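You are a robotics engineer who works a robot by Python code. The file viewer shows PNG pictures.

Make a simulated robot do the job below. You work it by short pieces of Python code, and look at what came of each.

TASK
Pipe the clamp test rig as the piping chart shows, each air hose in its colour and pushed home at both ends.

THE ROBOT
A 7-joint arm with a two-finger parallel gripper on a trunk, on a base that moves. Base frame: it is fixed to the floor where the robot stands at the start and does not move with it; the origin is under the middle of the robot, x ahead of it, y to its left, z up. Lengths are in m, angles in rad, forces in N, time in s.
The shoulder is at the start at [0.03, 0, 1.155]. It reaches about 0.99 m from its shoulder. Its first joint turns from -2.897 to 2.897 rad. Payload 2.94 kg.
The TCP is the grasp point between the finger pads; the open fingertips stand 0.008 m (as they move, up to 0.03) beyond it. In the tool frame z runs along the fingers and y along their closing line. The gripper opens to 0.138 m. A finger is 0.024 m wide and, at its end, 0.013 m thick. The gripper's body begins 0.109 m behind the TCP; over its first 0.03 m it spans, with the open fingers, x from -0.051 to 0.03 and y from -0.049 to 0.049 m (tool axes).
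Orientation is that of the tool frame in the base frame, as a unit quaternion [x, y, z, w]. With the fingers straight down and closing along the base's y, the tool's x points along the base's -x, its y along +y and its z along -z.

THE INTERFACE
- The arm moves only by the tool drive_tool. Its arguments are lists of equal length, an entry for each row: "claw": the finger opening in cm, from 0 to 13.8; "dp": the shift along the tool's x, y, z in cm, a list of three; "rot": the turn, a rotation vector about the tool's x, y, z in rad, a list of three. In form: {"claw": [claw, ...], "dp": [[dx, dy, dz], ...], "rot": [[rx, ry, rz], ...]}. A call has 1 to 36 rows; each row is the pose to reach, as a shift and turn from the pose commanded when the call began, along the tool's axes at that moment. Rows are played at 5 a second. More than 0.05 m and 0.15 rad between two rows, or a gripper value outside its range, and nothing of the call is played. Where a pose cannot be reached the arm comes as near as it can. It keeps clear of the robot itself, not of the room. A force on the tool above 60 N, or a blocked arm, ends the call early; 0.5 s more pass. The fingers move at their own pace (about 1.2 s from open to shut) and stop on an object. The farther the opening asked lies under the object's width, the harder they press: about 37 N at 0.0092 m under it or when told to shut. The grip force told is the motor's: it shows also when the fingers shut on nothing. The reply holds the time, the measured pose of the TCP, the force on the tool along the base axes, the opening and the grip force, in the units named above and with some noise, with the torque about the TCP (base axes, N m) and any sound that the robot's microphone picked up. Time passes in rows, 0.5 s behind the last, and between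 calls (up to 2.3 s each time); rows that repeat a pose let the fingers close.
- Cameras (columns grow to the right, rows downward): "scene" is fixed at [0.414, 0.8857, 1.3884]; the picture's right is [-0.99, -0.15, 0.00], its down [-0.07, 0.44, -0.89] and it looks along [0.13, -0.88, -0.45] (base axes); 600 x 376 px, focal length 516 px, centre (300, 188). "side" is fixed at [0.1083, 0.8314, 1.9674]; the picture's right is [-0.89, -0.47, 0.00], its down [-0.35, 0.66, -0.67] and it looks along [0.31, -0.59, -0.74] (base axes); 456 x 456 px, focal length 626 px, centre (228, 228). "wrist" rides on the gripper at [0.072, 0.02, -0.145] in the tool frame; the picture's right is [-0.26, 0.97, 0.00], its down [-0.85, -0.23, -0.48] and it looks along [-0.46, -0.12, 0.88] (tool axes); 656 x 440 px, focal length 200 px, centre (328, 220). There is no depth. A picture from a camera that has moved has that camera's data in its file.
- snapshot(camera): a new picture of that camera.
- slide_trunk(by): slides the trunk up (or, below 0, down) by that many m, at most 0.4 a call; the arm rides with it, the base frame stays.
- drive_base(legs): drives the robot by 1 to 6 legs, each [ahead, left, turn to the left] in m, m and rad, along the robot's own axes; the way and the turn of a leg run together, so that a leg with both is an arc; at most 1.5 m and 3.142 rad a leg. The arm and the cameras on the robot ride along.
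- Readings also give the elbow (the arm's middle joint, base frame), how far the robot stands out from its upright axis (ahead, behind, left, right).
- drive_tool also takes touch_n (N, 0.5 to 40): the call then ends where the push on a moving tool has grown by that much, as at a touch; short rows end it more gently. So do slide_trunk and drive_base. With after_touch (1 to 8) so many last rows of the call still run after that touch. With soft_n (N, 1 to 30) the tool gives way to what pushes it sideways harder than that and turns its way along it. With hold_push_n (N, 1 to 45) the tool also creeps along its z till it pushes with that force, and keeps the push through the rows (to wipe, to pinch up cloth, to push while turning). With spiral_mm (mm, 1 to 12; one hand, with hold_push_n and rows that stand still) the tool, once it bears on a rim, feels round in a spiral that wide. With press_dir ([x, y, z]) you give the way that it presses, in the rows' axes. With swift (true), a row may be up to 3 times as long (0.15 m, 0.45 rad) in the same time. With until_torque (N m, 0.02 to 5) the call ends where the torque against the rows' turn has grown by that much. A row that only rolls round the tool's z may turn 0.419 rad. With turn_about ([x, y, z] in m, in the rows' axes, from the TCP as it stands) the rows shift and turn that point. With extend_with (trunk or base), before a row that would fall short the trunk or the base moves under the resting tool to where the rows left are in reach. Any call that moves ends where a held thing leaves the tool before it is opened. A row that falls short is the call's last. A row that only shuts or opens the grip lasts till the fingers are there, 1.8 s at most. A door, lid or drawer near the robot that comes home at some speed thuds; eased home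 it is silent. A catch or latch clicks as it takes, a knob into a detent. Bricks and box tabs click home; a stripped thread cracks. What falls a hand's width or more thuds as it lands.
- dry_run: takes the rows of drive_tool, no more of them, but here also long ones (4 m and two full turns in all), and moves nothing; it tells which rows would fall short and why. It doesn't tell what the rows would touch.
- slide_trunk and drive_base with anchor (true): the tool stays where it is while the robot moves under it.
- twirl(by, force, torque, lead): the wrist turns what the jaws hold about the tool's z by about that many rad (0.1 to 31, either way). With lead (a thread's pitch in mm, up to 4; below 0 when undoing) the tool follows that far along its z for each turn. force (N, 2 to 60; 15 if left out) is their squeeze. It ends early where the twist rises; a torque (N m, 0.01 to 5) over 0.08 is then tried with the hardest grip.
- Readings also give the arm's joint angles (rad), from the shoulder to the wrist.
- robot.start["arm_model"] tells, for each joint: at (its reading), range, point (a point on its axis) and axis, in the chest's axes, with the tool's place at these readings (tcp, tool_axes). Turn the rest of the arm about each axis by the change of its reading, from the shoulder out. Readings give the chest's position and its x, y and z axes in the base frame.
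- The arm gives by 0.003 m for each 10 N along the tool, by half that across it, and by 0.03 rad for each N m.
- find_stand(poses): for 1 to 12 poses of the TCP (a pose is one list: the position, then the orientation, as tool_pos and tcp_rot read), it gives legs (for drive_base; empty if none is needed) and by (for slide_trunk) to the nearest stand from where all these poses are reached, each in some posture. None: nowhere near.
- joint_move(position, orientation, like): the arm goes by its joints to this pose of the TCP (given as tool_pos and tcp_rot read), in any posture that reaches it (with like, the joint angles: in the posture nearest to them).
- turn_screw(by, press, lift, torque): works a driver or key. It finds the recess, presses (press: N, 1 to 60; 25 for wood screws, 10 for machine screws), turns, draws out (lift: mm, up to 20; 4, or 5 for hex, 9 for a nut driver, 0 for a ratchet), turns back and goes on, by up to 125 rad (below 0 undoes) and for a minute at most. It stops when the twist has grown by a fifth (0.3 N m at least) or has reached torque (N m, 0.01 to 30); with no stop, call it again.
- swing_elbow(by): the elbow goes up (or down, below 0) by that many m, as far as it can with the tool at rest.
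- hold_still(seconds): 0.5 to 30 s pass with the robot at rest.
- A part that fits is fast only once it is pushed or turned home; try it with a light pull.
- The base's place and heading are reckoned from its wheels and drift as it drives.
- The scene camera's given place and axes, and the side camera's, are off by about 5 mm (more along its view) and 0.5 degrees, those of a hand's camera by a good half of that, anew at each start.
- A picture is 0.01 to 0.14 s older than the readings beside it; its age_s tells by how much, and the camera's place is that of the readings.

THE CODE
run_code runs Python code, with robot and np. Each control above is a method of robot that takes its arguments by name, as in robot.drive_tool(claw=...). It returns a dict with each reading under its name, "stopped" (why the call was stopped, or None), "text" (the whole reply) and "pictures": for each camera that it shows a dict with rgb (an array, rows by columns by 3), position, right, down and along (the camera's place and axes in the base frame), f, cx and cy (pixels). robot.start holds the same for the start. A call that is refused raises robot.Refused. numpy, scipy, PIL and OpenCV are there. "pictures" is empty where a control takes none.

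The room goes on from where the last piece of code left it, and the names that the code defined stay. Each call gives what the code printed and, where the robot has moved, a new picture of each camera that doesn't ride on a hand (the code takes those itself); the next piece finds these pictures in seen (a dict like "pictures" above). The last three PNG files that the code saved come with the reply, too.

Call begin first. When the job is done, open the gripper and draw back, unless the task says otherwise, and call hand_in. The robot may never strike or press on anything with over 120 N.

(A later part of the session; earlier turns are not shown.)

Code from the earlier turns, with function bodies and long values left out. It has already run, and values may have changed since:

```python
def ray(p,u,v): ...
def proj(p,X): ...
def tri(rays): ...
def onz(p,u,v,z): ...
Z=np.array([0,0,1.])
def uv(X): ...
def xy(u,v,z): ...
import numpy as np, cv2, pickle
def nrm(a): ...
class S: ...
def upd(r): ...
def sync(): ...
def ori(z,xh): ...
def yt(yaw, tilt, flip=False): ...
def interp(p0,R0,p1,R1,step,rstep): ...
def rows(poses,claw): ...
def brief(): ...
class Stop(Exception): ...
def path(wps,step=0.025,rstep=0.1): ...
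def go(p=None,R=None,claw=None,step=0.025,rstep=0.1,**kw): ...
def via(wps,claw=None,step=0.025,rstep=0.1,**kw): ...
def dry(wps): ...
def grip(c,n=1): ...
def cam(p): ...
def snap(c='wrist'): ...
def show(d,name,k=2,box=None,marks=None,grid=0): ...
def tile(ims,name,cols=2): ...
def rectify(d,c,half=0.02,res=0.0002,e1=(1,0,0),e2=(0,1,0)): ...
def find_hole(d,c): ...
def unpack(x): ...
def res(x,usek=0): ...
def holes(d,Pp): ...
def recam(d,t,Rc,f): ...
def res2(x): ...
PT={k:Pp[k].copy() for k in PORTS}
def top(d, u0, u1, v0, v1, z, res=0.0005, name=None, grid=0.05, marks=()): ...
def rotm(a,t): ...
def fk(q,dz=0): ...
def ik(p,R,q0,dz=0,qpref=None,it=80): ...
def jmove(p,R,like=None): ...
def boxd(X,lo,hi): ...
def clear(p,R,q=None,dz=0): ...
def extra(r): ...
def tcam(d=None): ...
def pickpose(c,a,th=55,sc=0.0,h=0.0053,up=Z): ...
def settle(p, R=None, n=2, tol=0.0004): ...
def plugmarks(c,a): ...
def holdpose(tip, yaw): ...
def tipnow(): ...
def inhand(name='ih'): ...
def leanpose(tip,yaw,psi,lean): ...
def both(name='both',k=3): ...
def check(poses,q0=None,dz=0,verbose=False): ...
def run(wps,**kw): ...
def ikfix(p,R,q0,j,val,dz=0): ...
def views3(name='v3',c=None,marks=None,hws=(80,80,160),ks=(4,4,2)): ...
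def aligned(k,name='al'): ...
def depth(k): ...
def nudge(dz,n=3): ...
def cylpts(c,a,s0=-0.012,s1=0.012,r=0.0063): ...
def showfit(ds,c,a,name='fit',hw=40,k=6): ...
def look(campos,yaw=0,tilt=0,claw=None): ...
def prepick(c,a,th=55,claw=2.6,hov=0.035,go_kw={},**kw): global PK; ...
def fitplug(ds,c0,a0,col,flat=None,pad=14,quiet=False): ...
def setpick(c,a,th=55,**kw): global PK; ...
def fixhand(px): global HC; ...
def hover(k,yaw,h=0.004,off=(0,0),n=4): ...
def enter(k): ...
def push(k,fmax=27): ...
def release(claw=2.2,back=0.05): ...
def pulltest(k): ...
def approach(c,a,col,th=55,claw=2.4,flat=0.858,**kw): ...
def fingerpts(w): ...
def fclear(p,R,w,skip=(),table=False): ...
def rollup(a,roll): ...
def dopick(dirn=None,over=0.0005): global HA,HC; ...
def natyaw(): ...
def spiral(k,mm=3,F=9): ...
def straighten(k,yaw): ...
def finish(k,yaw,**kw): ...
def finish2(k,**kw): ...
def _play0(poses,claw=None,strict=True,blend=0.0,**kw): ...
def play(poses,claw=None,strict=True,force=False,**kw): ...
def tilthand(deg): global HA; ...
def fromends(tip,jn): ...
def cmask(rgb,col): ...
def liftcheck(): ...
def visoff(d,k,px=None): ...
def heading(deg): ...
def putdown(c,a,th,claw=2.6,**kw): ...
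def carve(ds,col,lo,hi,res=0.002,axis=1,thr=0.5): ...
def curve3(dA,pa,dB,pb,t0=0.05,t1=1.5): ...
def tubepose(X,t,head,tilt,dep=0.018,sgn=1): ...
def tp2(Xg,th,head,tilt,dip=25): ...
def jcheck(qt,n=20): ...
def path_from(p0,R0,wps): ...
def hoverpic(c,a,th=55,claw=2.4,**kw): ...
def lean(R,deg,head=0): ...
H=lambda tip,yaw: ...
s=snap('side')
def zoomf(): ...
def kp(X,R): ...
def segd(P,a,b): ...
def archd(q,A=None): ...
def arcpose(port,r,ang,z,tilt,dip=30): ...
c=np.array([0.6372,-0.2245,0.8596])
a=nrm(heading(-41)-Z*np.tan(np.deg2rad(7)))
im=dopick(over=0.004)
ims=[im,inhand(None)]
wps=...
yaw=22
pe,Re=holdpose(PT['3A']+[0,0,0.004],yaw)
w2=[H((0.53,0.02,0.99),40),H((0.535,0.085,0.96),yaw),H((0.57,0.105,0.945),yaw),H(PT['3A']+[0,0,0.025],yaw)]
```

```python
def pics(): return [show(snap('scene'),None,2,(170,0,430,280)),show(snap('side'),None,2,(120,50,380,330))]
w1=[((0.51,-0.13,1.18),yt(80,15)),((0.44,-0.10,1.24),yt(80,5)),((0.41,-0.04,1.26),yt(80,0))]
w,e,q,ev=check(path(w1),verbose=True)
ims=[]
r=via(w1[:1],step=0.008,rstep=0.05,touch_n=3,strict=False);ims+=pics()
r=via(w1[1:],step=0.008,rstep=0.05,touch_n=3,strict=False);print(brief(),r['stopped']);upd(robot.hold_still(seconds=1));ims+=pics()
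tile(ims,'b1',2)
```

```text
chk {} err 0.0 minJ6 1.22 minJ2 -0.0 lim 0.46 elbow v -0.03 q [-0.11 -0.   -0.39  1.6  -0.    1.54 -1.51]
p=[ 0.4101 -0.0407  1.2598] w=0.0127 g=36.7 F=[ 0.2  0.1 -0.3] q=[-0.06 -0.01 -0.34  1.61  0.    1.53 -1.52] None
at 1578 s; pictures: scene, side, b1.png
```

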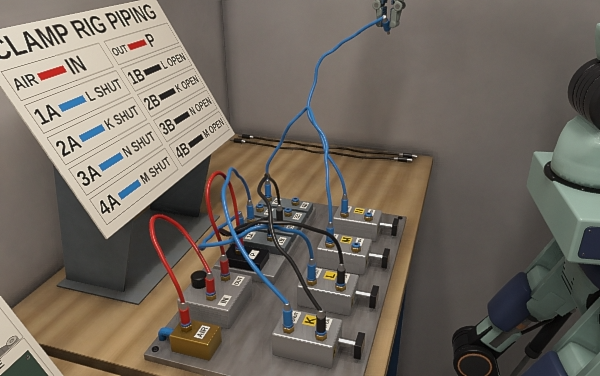

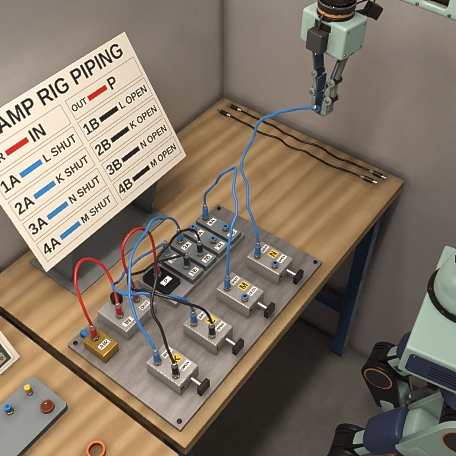

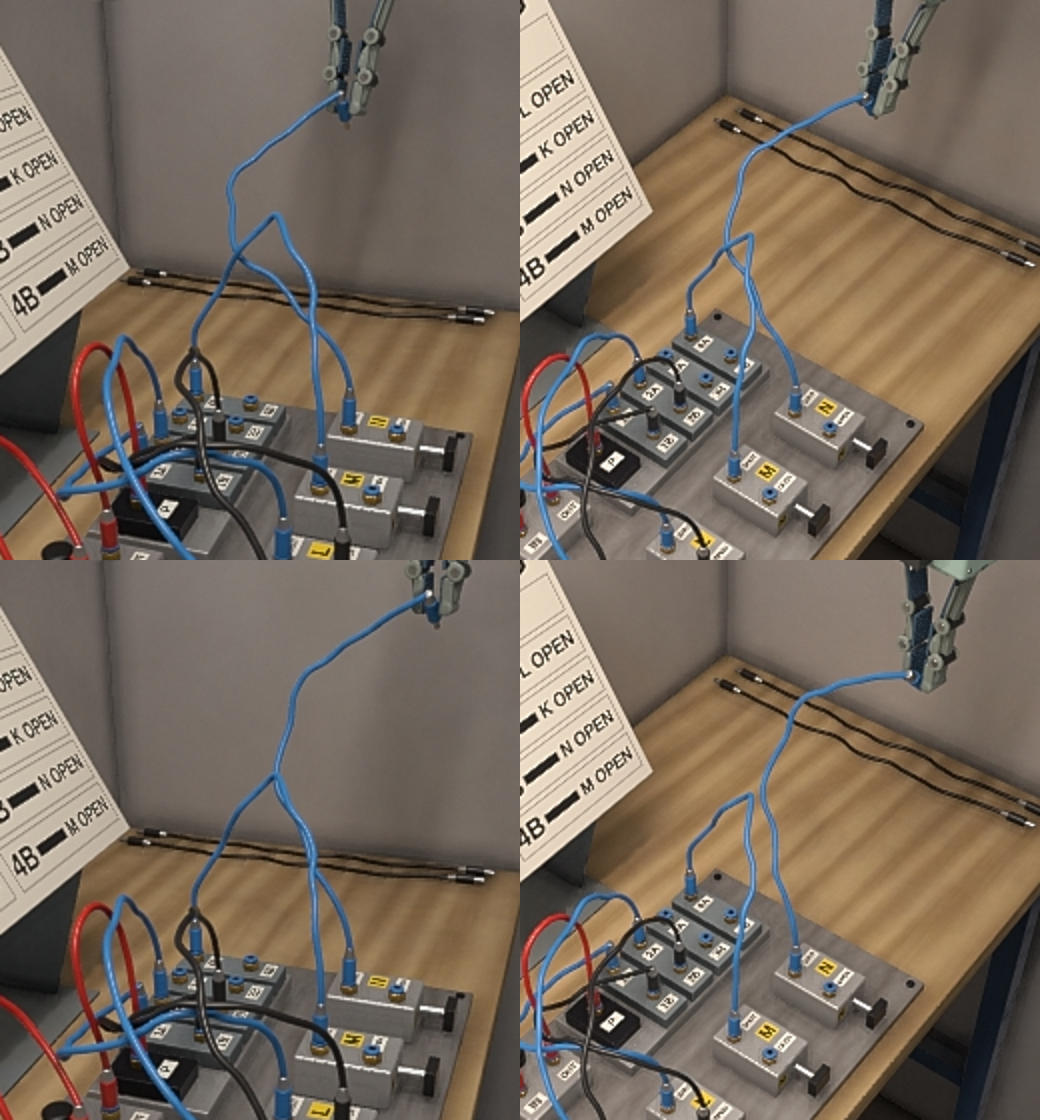

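```python
w1=[((0.44,0.03,1.31),yt(80,0)),((0.45,0.17,1.31),yt(80,0)),((0.46,0.16,1.25),yt(75,0))]
w,e,q,ev=check(path(w1),verbose=True)
ims=[]
r=via(w1[:2],step=0.008,rstep=0.05,touch_n=3,strict=False);print(brief(),r['stopped']);ims+=pics()
r=via(w1[2:],step=0.008,rstep=0.05,touch_n=3,strict=False);print(brief(),r['stopped']);upd(robot.hold_still(seconds=1));ims+=pics()
tile(ims,'b1',2)
```

```text
chk {} err 0.0 minJ6 1.56 minJ2 0.02 lim 0.27 elbow v 0.0 q [-0.31  0.21 -0.16  1.38  0.03  1.56 -0.99]
p=[0.4484 0.17   1.311 ] w=0.0127 g=37.4 F=[-0.   0.2 -0.7] q=[-0.37  0.21 -0.2   1.21  0.04  1.72 -1.06] None
p=[0.4592 0.1599 1.2508] w=0.0127 g=36.6 F=[0.1 0.2 0.6] q=[-0.35  0.21 -0.21  1.38  0.05  1.56 -1.  ] None
at 1591 s; pictures: scene, side, b1.png
```

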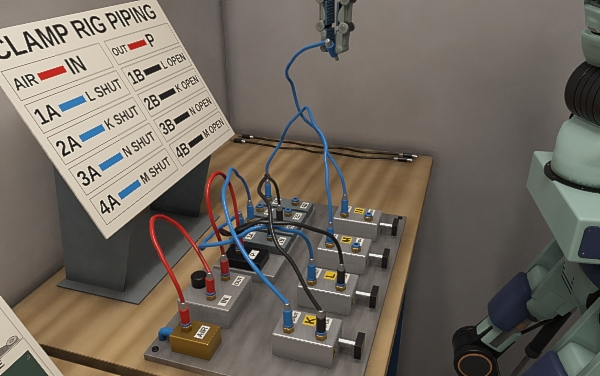

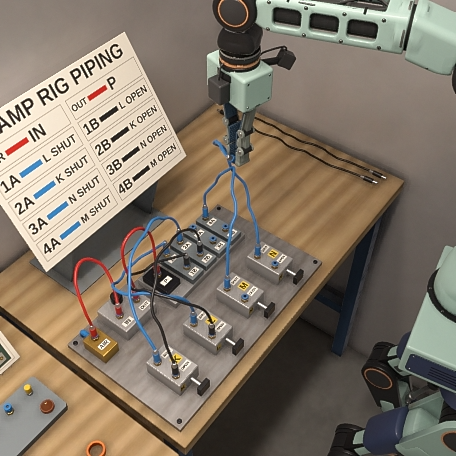

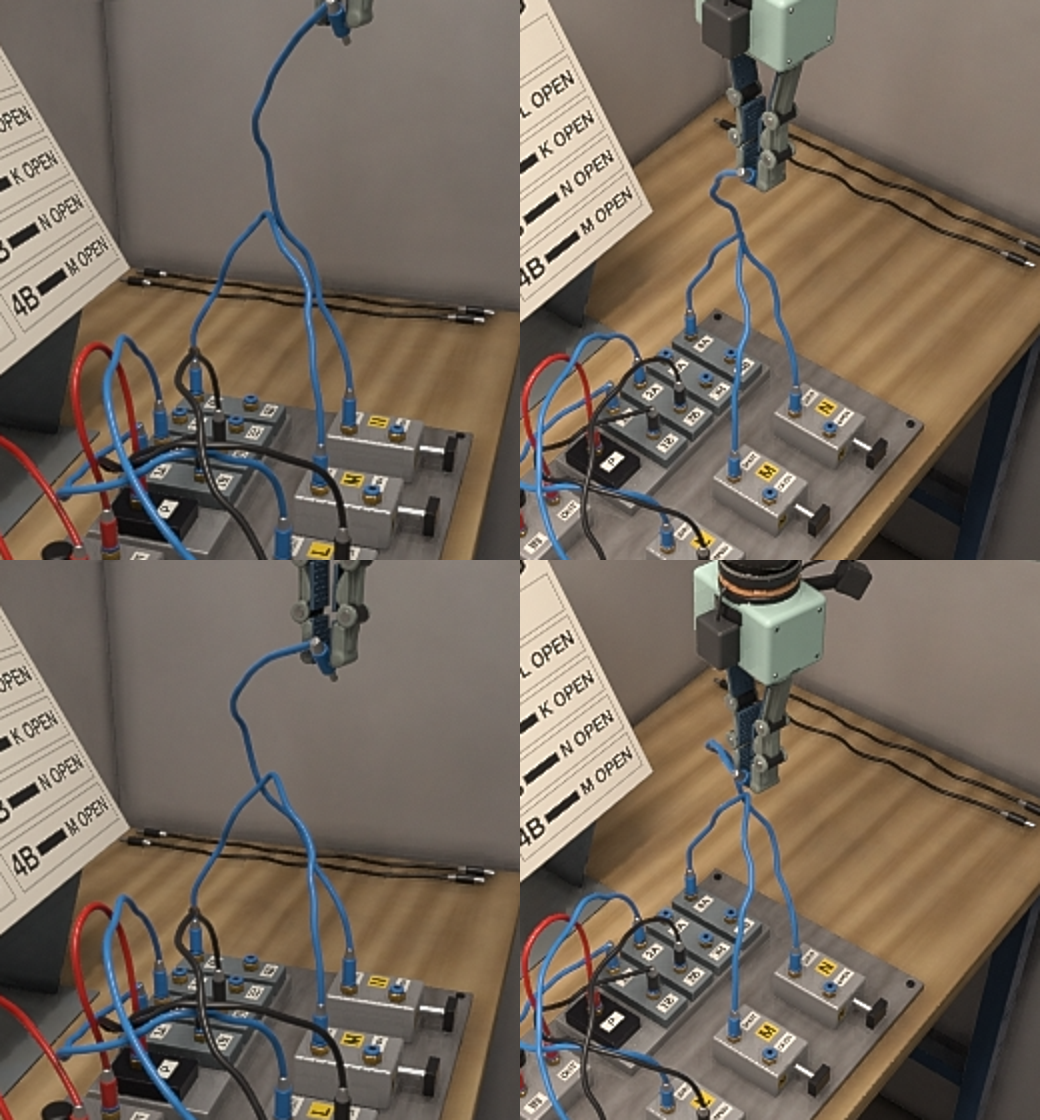

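```python
w1=[((0.41,0.14,1.31),yt(90,0)),((0.35,0.12,1.32),yt(115,10)),((0.35,0.03,1.29),yt(125,20)),((0.40,0.0,1.21),yt(125,25))]
for i in range(1,5): w,e,q,ev=check(path(w1[:i]),verbose=True)
```

```text
chk {} err 0.0 minJ6 1.58 minJ2 0.07 lim 0.32 elbow v 0.03 q [-0.35  0.07 -0.19  1.38  0.01  1.69 -1.24]
chk {} err 0.0 minJ6 1.58 minJ2 -0.08 lim 0.28 elbow v -0.0 q [-0.31 -0.08 -0.23  1.53  0.15  1.73 -1.75]
chk {} err 0.0 minJ6 1.58 minJ2 -0.08 lim 0.2 elbow v -0.0 q [-0.16 -0.02 -0.45  1.59  0.25  1.81 -2.28]
chk {} err 0.0 minJ6 1.58 minJ2 -0.08 lim 0.2 elbow v -0.0 q [-0.06  0.2  -0.52  1.61  0.36  1.71 -2.5 ]
at 1591 s; pictures: none, as the robot has not moved
```

```python
ims=[]
r=via(w1[:3],step=0.008,rstep=0.05,touch_n=3,strict=False);print(brief(),r['stopped']);ims+=pics()
if not r['stopped']:
    r=via(w1[3:],step=0.008,rstep=0.05,touch_n=3,strict=False);print(brief(),r['stopped']);upd(robot.hold_still(seconds=1));ims+=pics()
tile(ims,'b1',2);show(snap(),'lk',2)
```

```text
p=[0.35   0.029  1.2907] w=0.0127 g=37.0 F=[-0.1  1.   0.3] q=[-0.14 -0.02 -0.44  1.58  0.26  1.81 -2.28] None
p=[ 0.4002 -0.0004  1.2081] w=0.0127 g=36.6 F=[ 0.4  0.4 -0.9] q=[-0.03  0.2  -0.49  1.61  0.36  1.71 -2.5 ] None
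at 1606 s; pictures: scene, side, b1.png, lk.png
```

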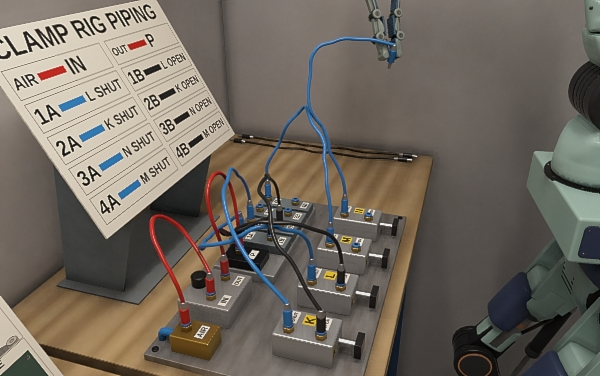

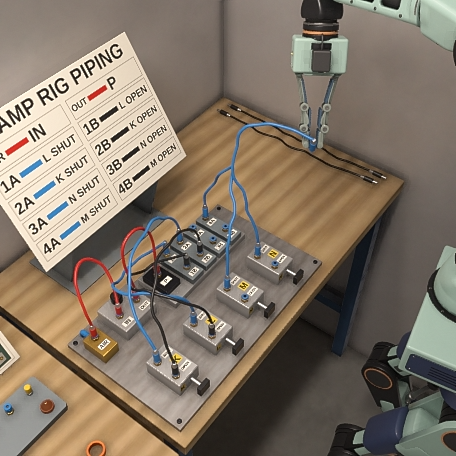

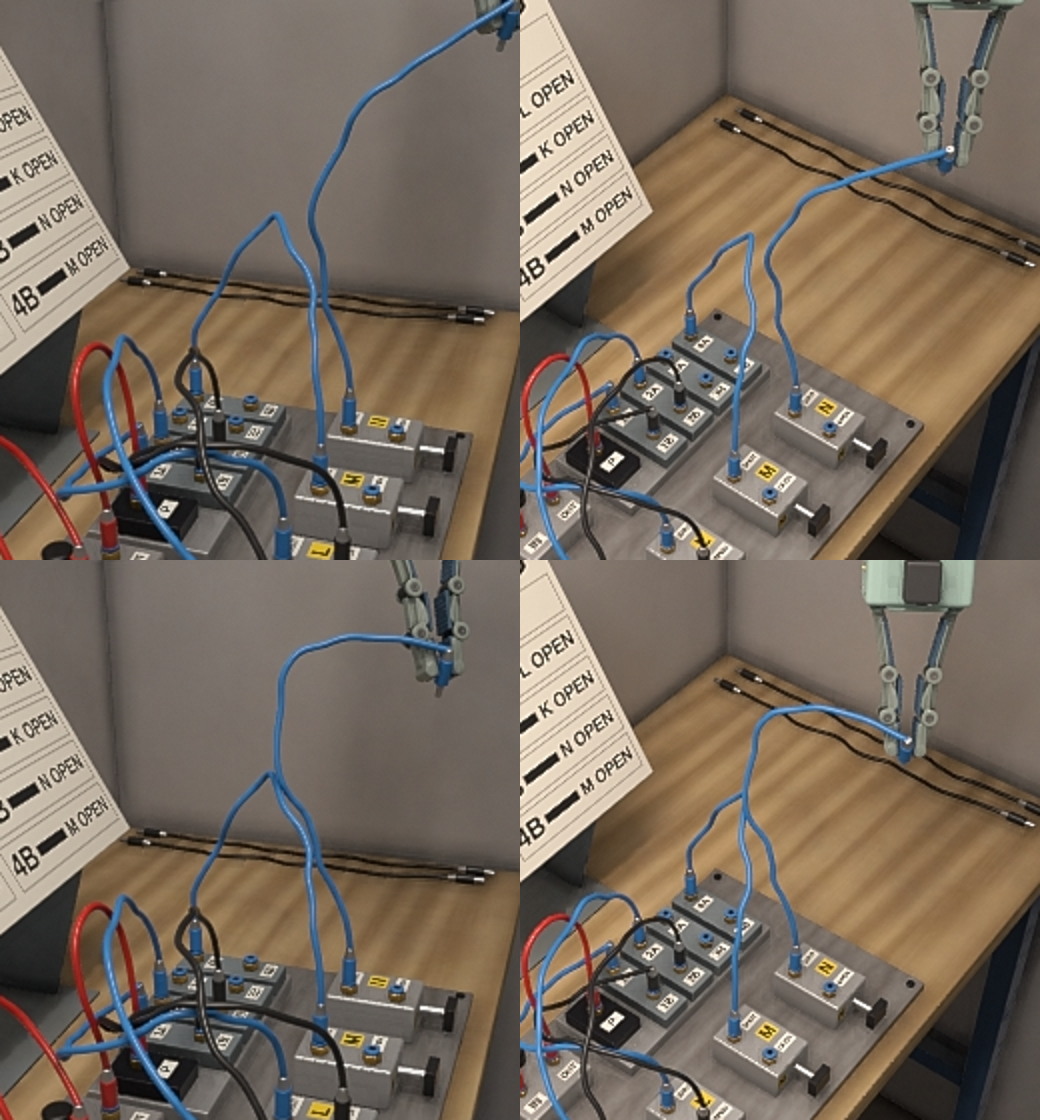

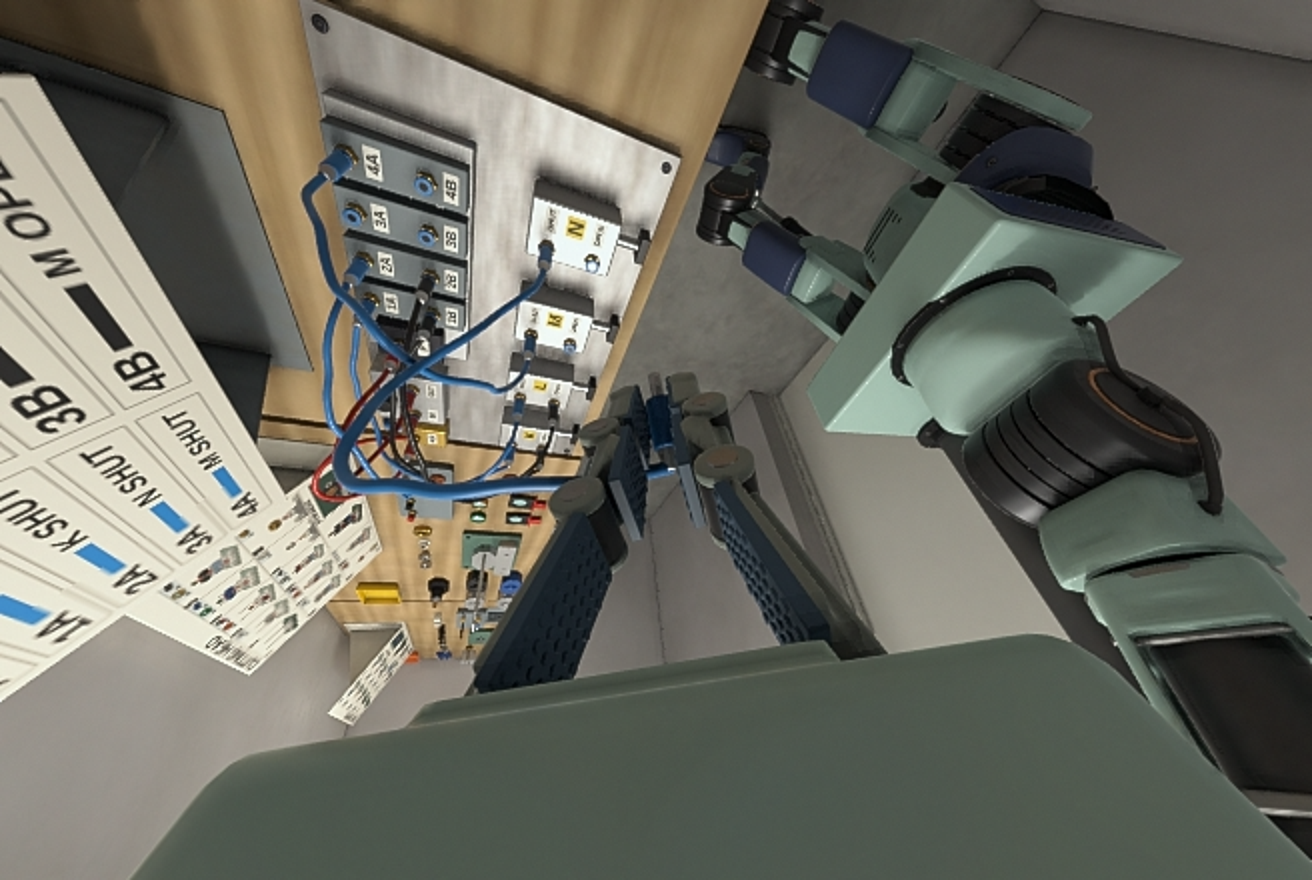

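```python
w1=[((0.44,0.0,1.13),yt(122,28)),((0.50,0.02,1.06),yt(110,34)),H((0.525,0.06,0.98),85)]
w,e,q,ev=check(path(w1),verbose=True)
ims=[]
r=via(w1[:2],step=0.006,rstep=0.04,touch_n=3,strict=False);print(brief(),r['stopped']);ims+=pics()
if not r['stopped']:
    r=via(w1[2:],step=0.006,rstep=0.04,touch_n=3,strict=False);print(brief(),r['stopped']);upd(robot.hold_still(seconds=1));ims+=pics()
tile(ims,'b1',2);show(snap(),'lk',2)
```

```text
chk {} err 0.0 minJ6 1.23 minJ2 0.24 lim 0.33 elbow v 0.01 q [ 0.04  0.57 -0.48  1.77  0.93  1.23 -2.29]
p=[0.5008 0.0197 1.0593] w=0.0127 g=36.7 F=[-0.5  0.3 -0.7] q=[ 0.08  0.6  -0.46  1.55  0.7   1.51 -2.5 ] None
p=[0.5232 0.0433 1.0203] w=0.0127 g=37.0 F=[-0.4 -0.3 -1.1] q=[ 0.03  0.57 -0.49  1.77  0.94  1.23 -2.3 ] None
at 1618 s; pictures: scene, side, b1.png, lk.png
```

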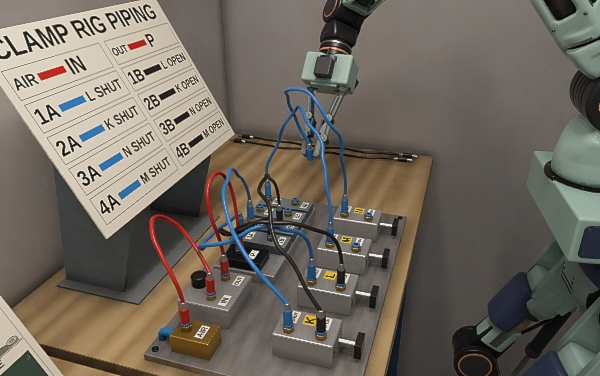

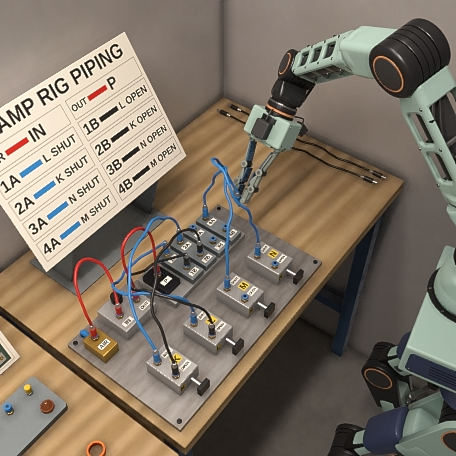

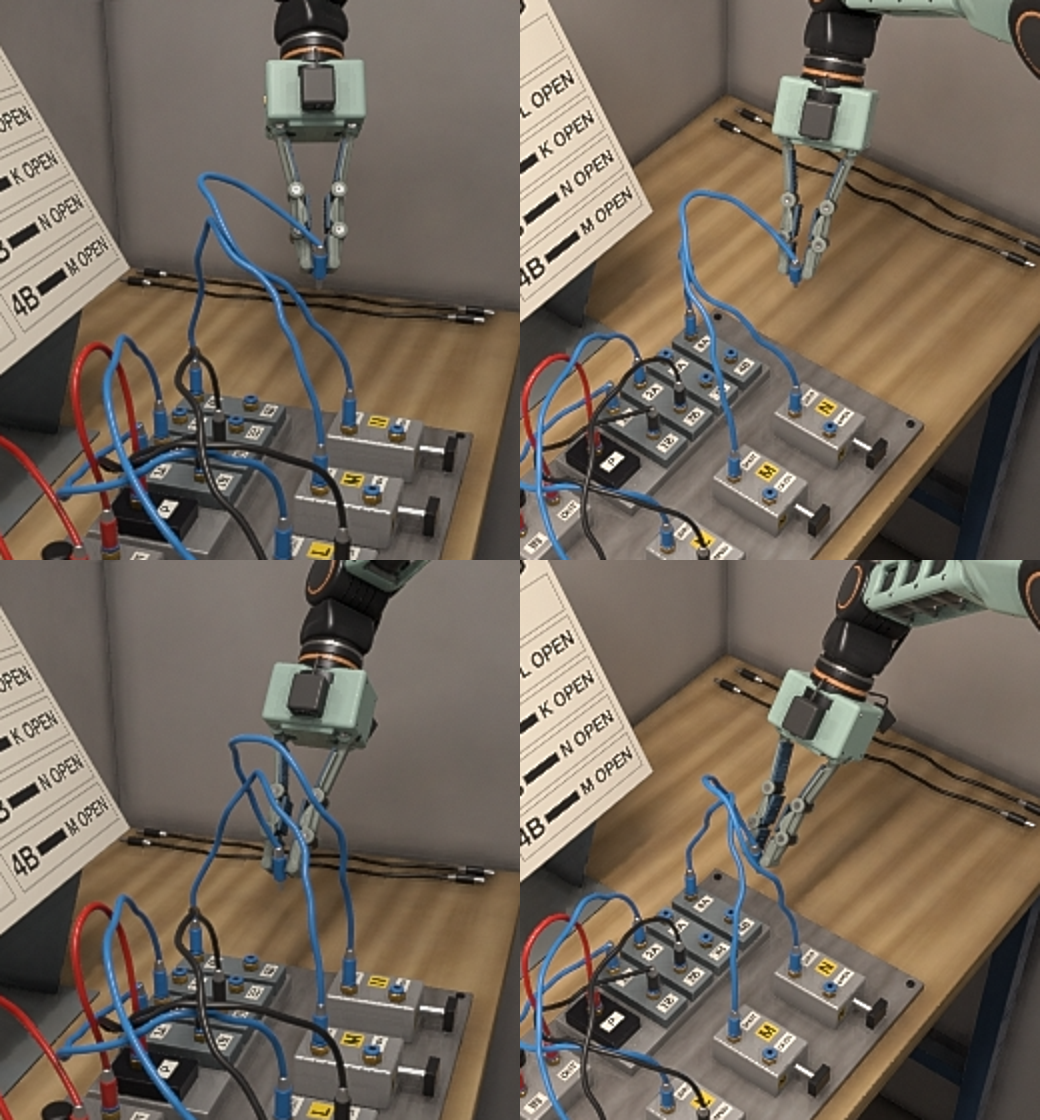

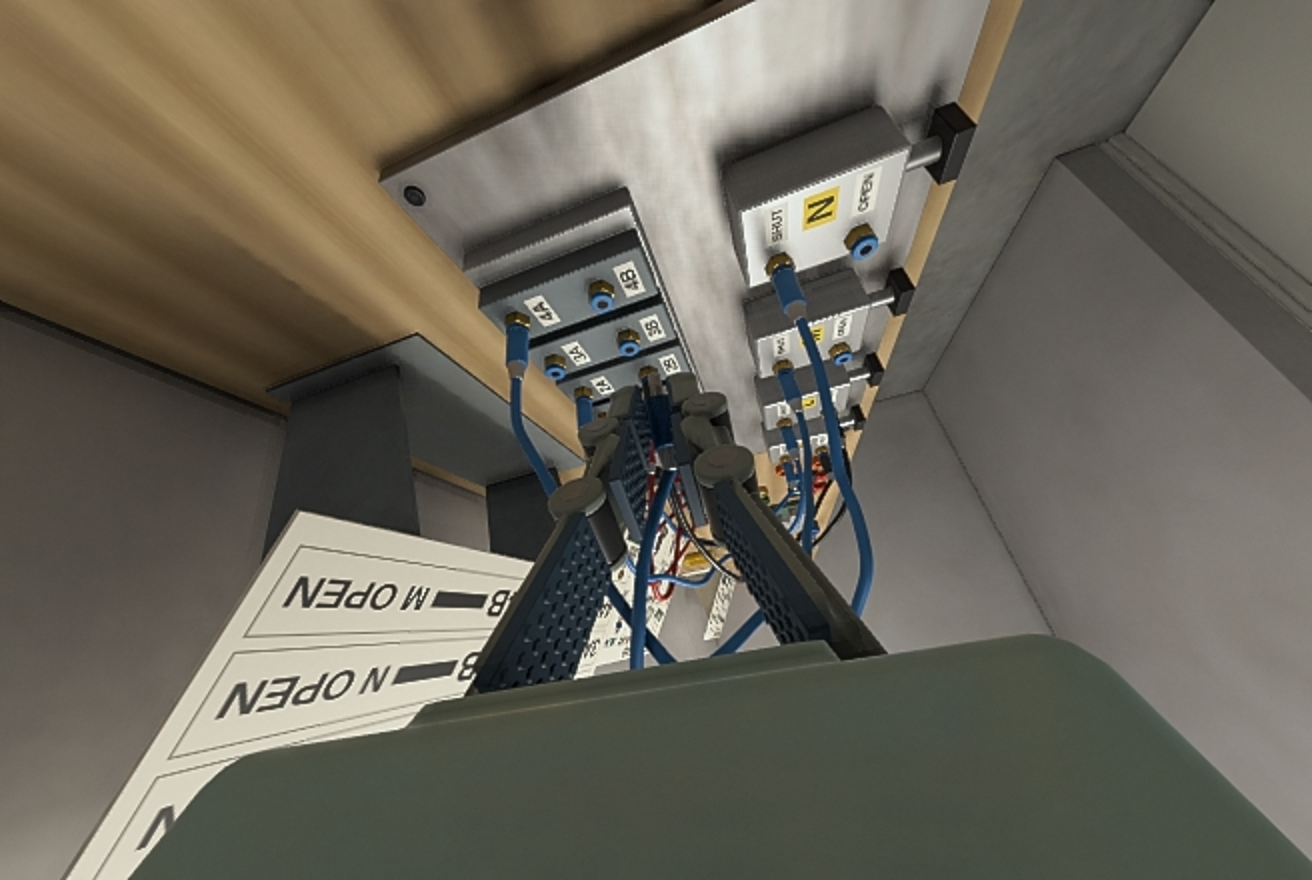

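```python
yaw=30
w1=[H((0.55,0.095,0.955),58),H((0.58,0.112,0.945),38),H(PT['3A']+[0,0,0.022],yaw)]
w,e,q,ev=check(path(w1+[H(PT['3A']+[0,0,0.0],yaw)]),verbose=True)
for x in w1: print(fclear(*x,0.013,skip=('3A',)))
ims=[]
r=via(w1[:2],step=0.004,rstep=0.03,touch_n=2.5,strict=False);print(brief(),r['stopped']);ims+=pics()
if not r['stopped']:
    r=via(w1[2:],step=0.003,rstep=0.03,touch_n=2.5,strict=False);print(brief(),r['stopped']);upd(robot.hold_still(seconds=1));ims+=pics()
tile(ims,'b1',2);show(snap(),'lk',2)
```

```text
chk {'rig': 0.05} err 0.0 minJ6 0.45 minJ2 0.45 lim 0.48 elbow v 0.02 q [-0.25  0.55 -0.41  2.04  1.64  0.45 -1.91]
(0.0427, '4A', 0.9678)
(0.0223, '4A', 0.9578)
(0.0124, '4A', 0.9459)
p=[0.5668 0.1022 0.9843] w=0.0127 g=36.7 F=[-0.2 -0.3 -0.3] q=[-0.22  0.45 -0.45  2.09  1.44  0.56 -1.9 ] None
p=[0.5956 0.1124 0.9748] w=0.0127 g=36.4 F=[0.8 0.6 0.2] q=[-0.29  0.51 -0.46  2.03  1.5   0.46 -1.77] None
at 1627 s; pictures: scene, side, b1.png, lk.png
```

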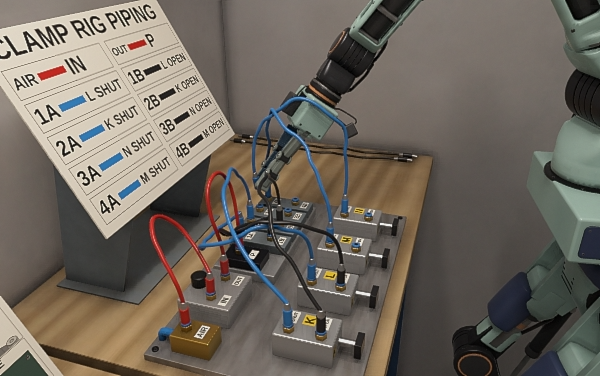

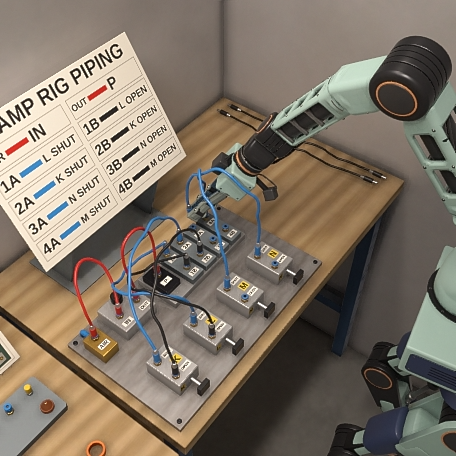

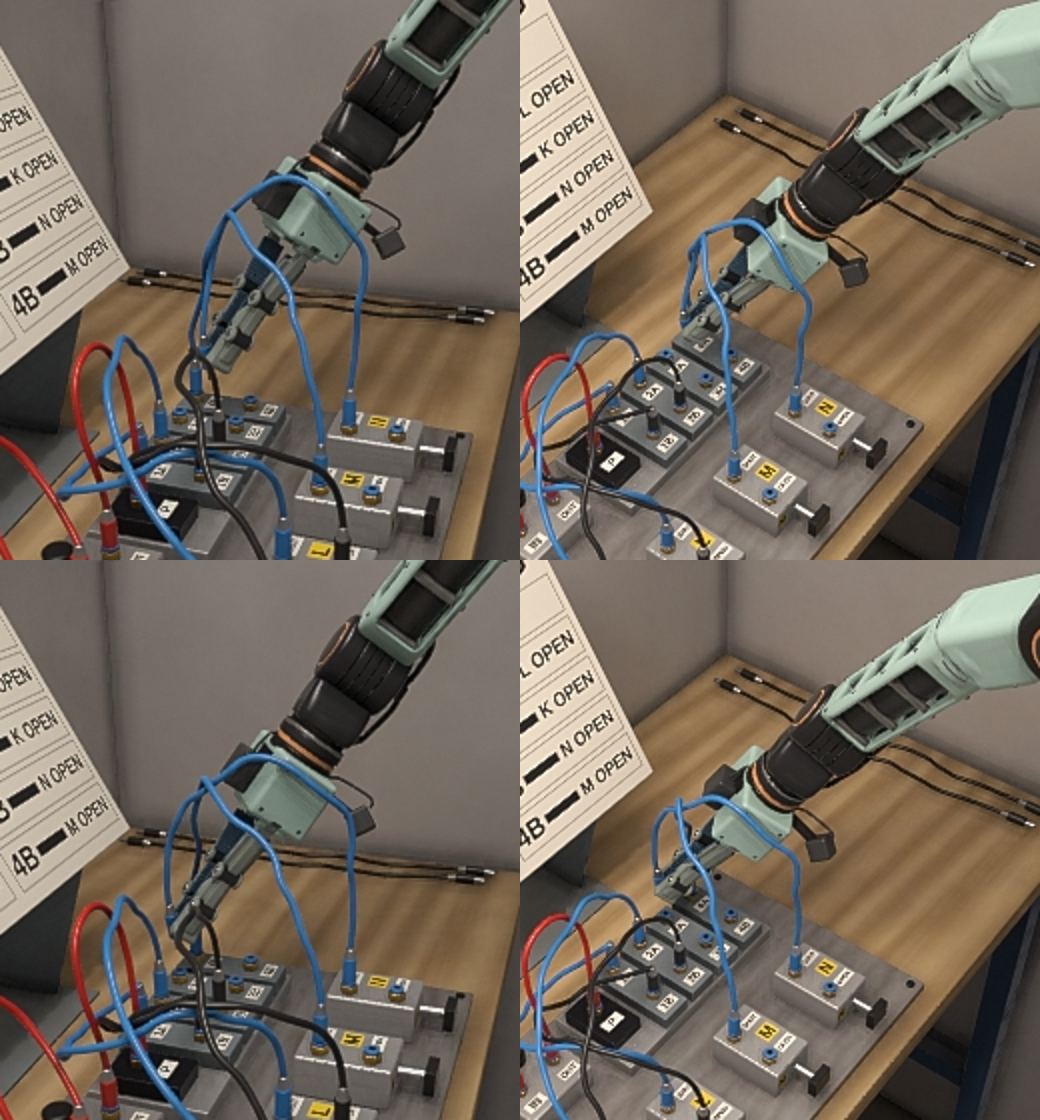

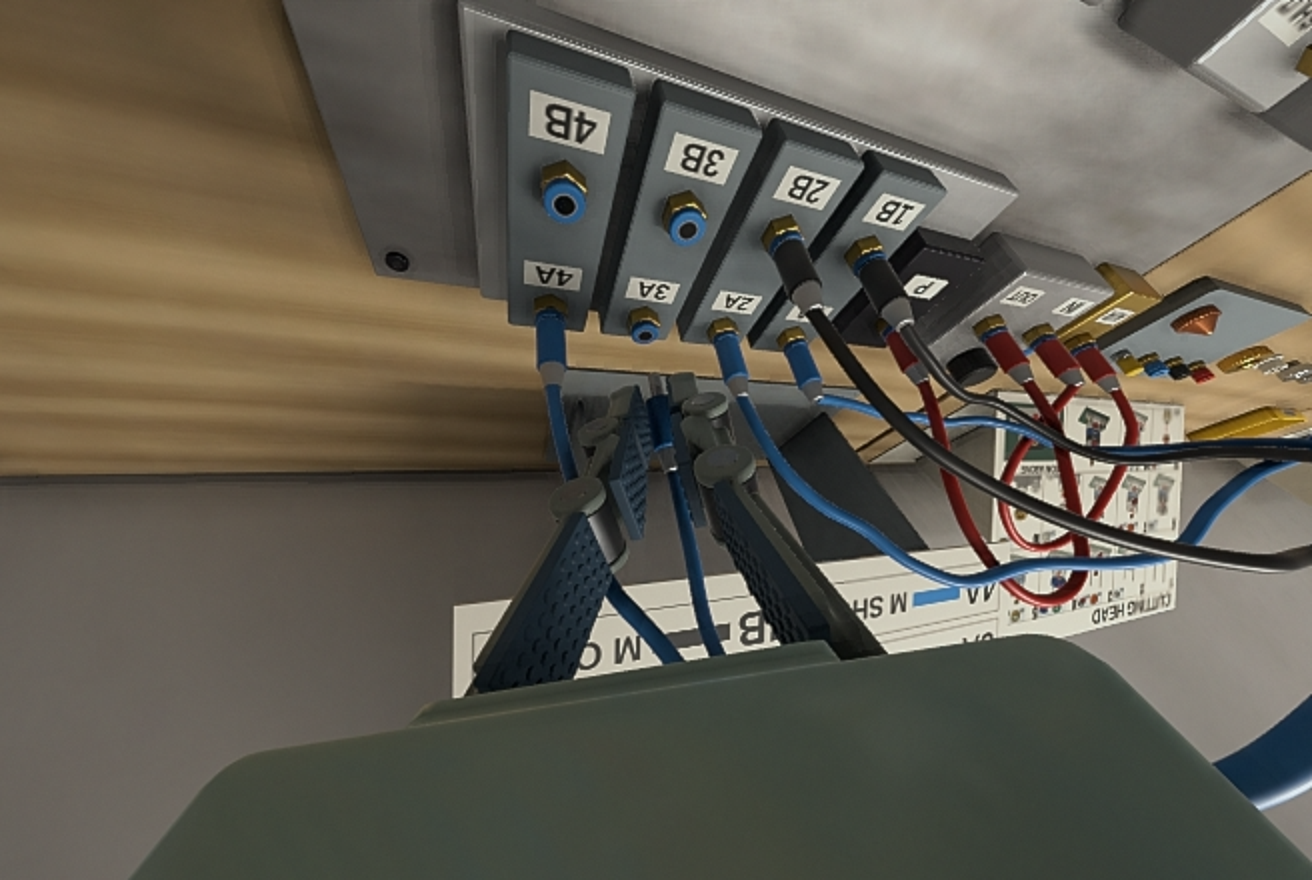

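```python
yaw=25
hover('3A',yaw);d=aligned('3A');e=visoff(d,'3A');print(brief())
```

```text
hover tip-port [ 0.4 -0.2  2.8] mm axis [-0.2  0.3] F=[0.9 0.  0.3]
hole contrast 47.0
vis offset mm [ 0.5 -1.8]
p=[0.5952 0.1129 0.9544] w=0.0127 g=36.3 F=[0.9 0.  0.3] q=[-0.3   0.54 -0.43  2.06  1.68  0.39 -1.85]
at 1629 s; pictures: scene, side, al.png
```

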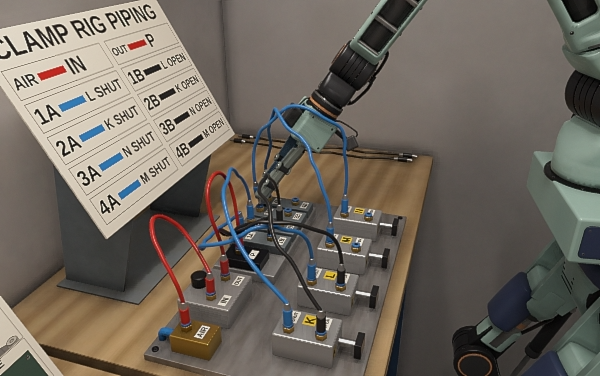

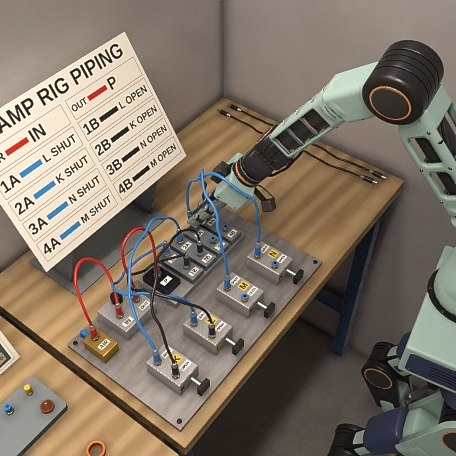

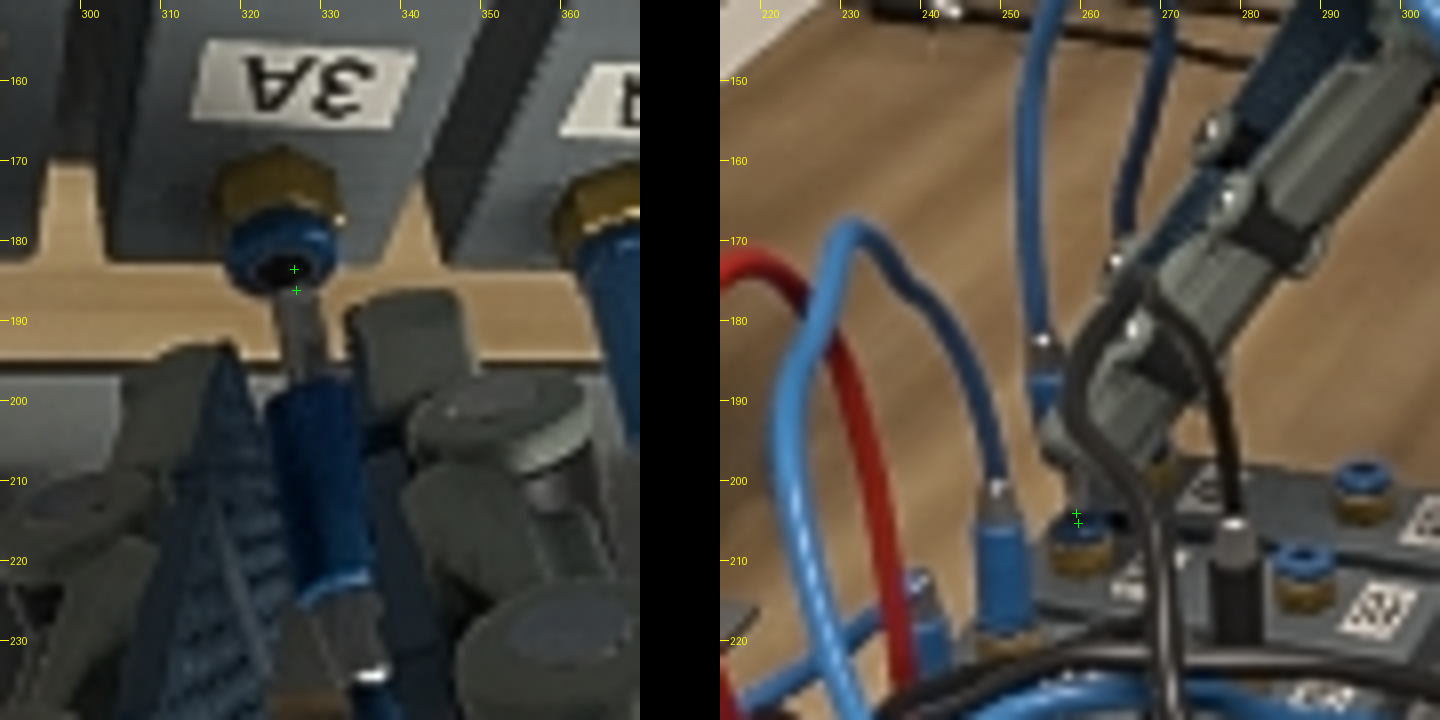

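```python
go(S.cp+[0,0,0.004],step=0.002,force=True)
tilthand(-5.5);fixhand((327.0,186.3))
hover('3A',yaw,h=0.005,off=(0.0004,-0.0012));d=aligned('3A');e=visoff(d,'3A');print(brief())
```

```text
HC [-0.0064  0.0004  0.0209]
hover tip-port [ 0.4 -1.4  5.7] mm axis [-0.1  0.1] F=[ 0.3 -0.1 -0.7]
hole contrast 55.4
vis offset mm [1.2 0.4]
p=[0.5936 0.1108 0.9544] w=0.0127 g=36.3 F=[ 0.3 -0.1 -0.7] q=[-0.32  0.55 -0.47  2.13  2.04  0.48 -2.21]
at 1633 s; pictures: scene, side, al.png
```

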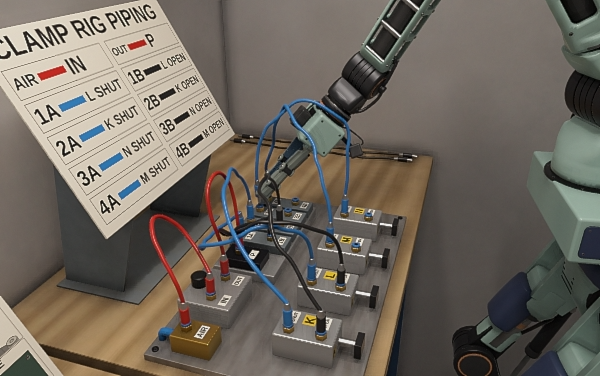

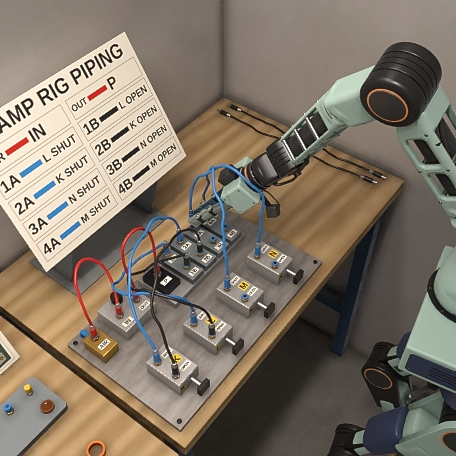

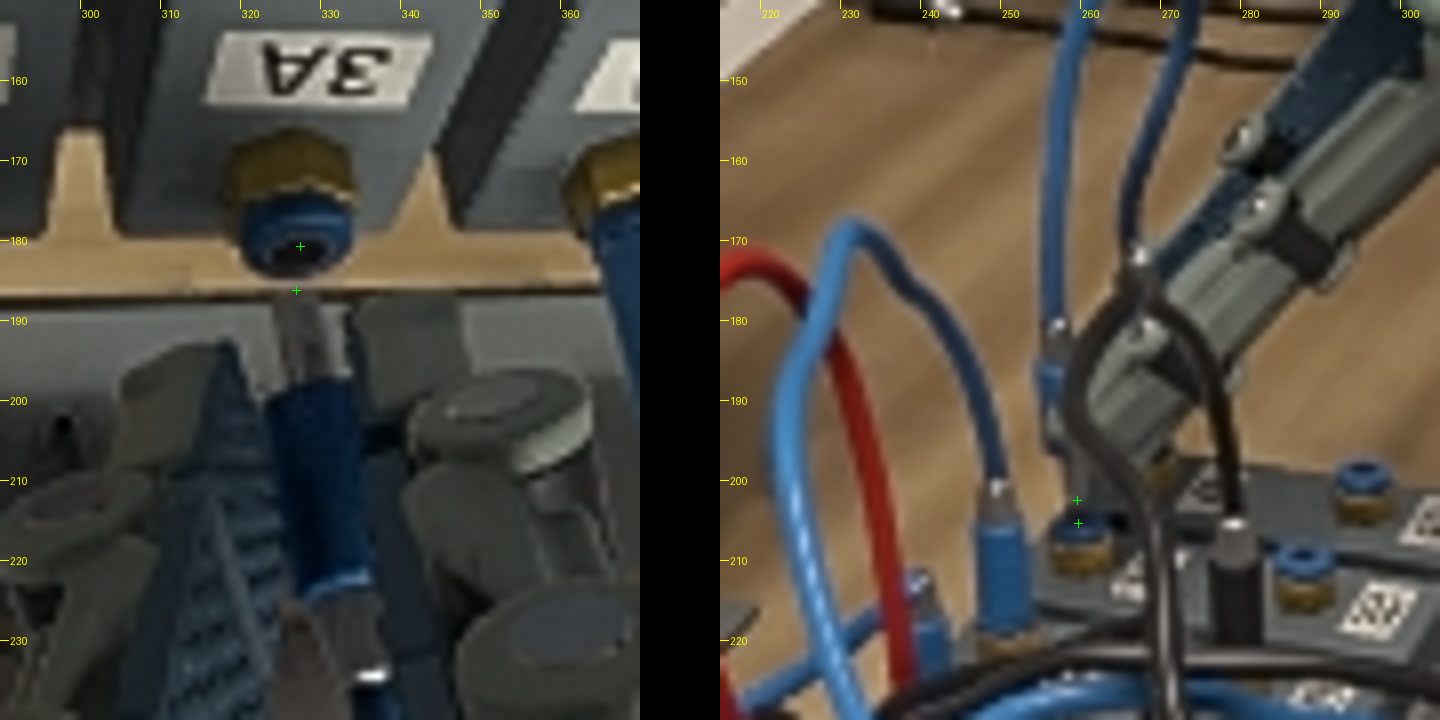

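```python
def release(claw=2.2,back=0.05):
    _play0([(S.cp,S.cR)]*3,claw);sync();r=go(S.cp-S.cR[:,2]*back,step=0.005,force=True,touch_n=3,strict=False)
    if r['stopped']: print('RETREAT',r['stopped'])
hover('3A',yaw,h=0.004,off=(0.0004,-0.0006))
ok=finish('3A',yaw,claw=1.9,back=0.04); print(ok,brief())
d=snap();show(d,'lk',3,(200,80,460,300));tile(pics(),'b1')
```

```text
hover tip-port [-0.6 -0.3  3.4] mm axis [-0.1  0.1] F=[ 0.2 -0.7 -0.4]
enter tip-port [-1.4 -0.7 -2.2] mm axis [-0.1  0.1] F=[-0.9 -0.1  0.5]
ON RIM
spiral tip-port [-0.6 -0.3 -7.5] mm axis [1.  1.5] F=[-3.6 -1.  -0.9] the tool went since the first touch: [-0.0003, -0.0005, -0.0069] | stopped in row 3: it sank and bears again, or is held from two sides; the commanded pose is now the measured one stopped in row 3: it sank and bears again, or is held from two sides; the commanded pose is now the measured one
straight tip-port [-0.3 -0.1 -7.9] mm axis [-0.   0.1] F=[-2.3 -0.6 -1. ]
   tip-port [ 0.3 -0.9 -7.9] mm axis [0.7 0.5] F=[-5.1 -0.3 12.5] 
   tip-port [  1.3   0.2 -10.7] mm axis [1.1 0.7] F=[-5.7 -3.4 20.7] 
limit tip-port [  0.6   1.1 -10.5] mm axis [1.7 0.9] F=[-7.8 -1.5 27.1]
bottom tip-port [  0.6   1.1 -10.5] mm axis [1.7 0.9] F=[-7.8 -1.5 27.1] NO SNAP
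False p=[0.5926 0.113  0.9375] w=0.0127 g=36.5 F=[-7.8 -1.5 27.1] q=[-0.35  0.62 -0.51  2.15  2.19  0.56 -2.32]
at 1648 s; pictures: scene, side, lk.png, b1.png
```

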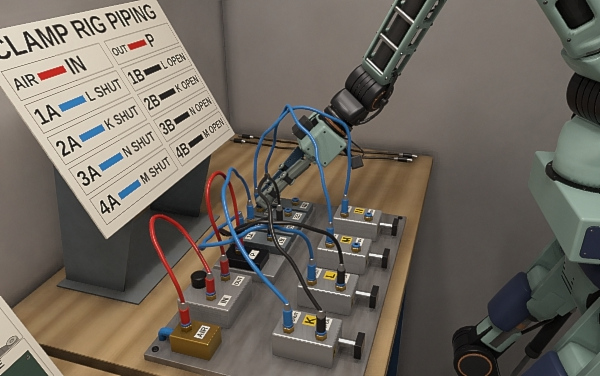

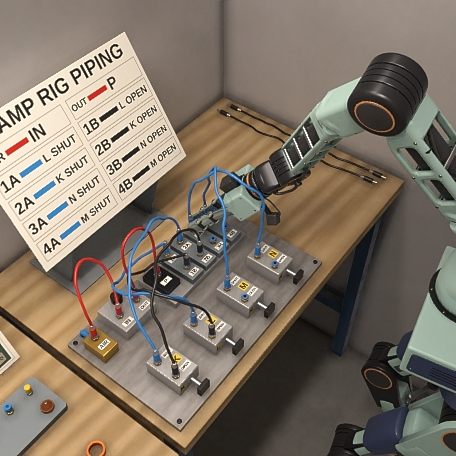

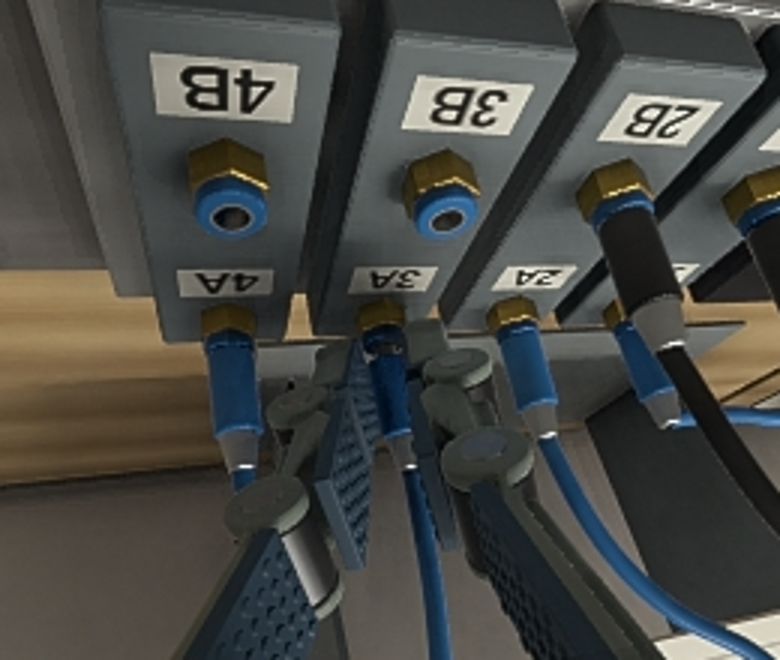

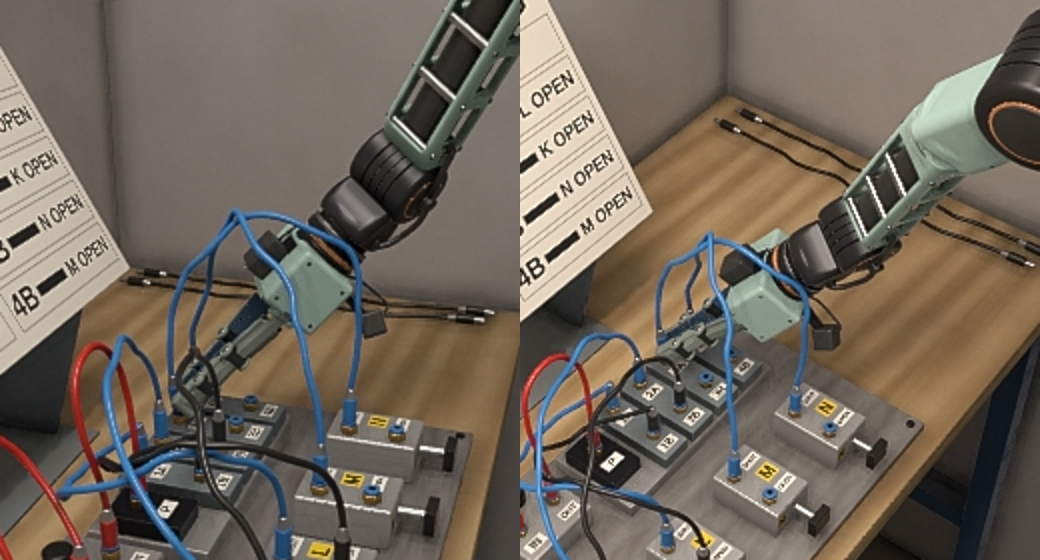

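```python
r=upd(robot.hold_still(seconds=0.6));print(r['mean force'],r['torque'],np.round((S.cp-S.p)*1000,1))
F=uv(np.array(r['mean force']));T=uv(np.array(r['torque']));rr=tipnow()-S.p;print('torque expected at tip',np.round(np.cross(rr,F),3),'measured',np.round(T,3))
_play0([(S.cp+[-0.0012,-0.0003,0.006],S.cR)]*4);print(depth('3A'))
d=snap();s=snap('scene');q=proj(s,PT['3A'])
tile([show(d,None,8,(260,160,400,250),grid=10),show(s,None,8,(q[0]-45,q[1]-65,q[0]+45,q[1]+25),grid=10)],'al')
```

```text
[-7.84, -0.35, 26.97] [0.18, -0.41, 0.05] [ -0.1  -1.1 -14.2]
torque expected at tip [ 0.178 -0.195  0.039] measured [ 0.243 -0.376  0.05 ]
  !! off target [0.0013 0.0015 0.0083] 0.024082326259671074
Traceback (most recent call last):
  File "code199", line 3, in <module>
    _play0([(S.cp+[-0.0012,-0.0003,0.006],S.cR)]*4);print(depth('3A'))
    ~~~~~~^^^^^^^^^^^^^^^^^^^^^^^^^^^^^^^^^^^^^^^^^
  File "code69", line 22, in _play0
    if strict: raise Stop('off target '+brief())
               ^^^^^^^^^^^^^^^^^^^^^^^^^^^^^^^^^
Stop: off target p=[0.5925 0.1131 0.9374] w=0.0127 g=37.3 F=[-2.8  0.3 16.1] q=[-0.35  0.61 -0.5   2.15  2.18  0.55 -2.32]
at 1650 s; pictures: scene, side
```

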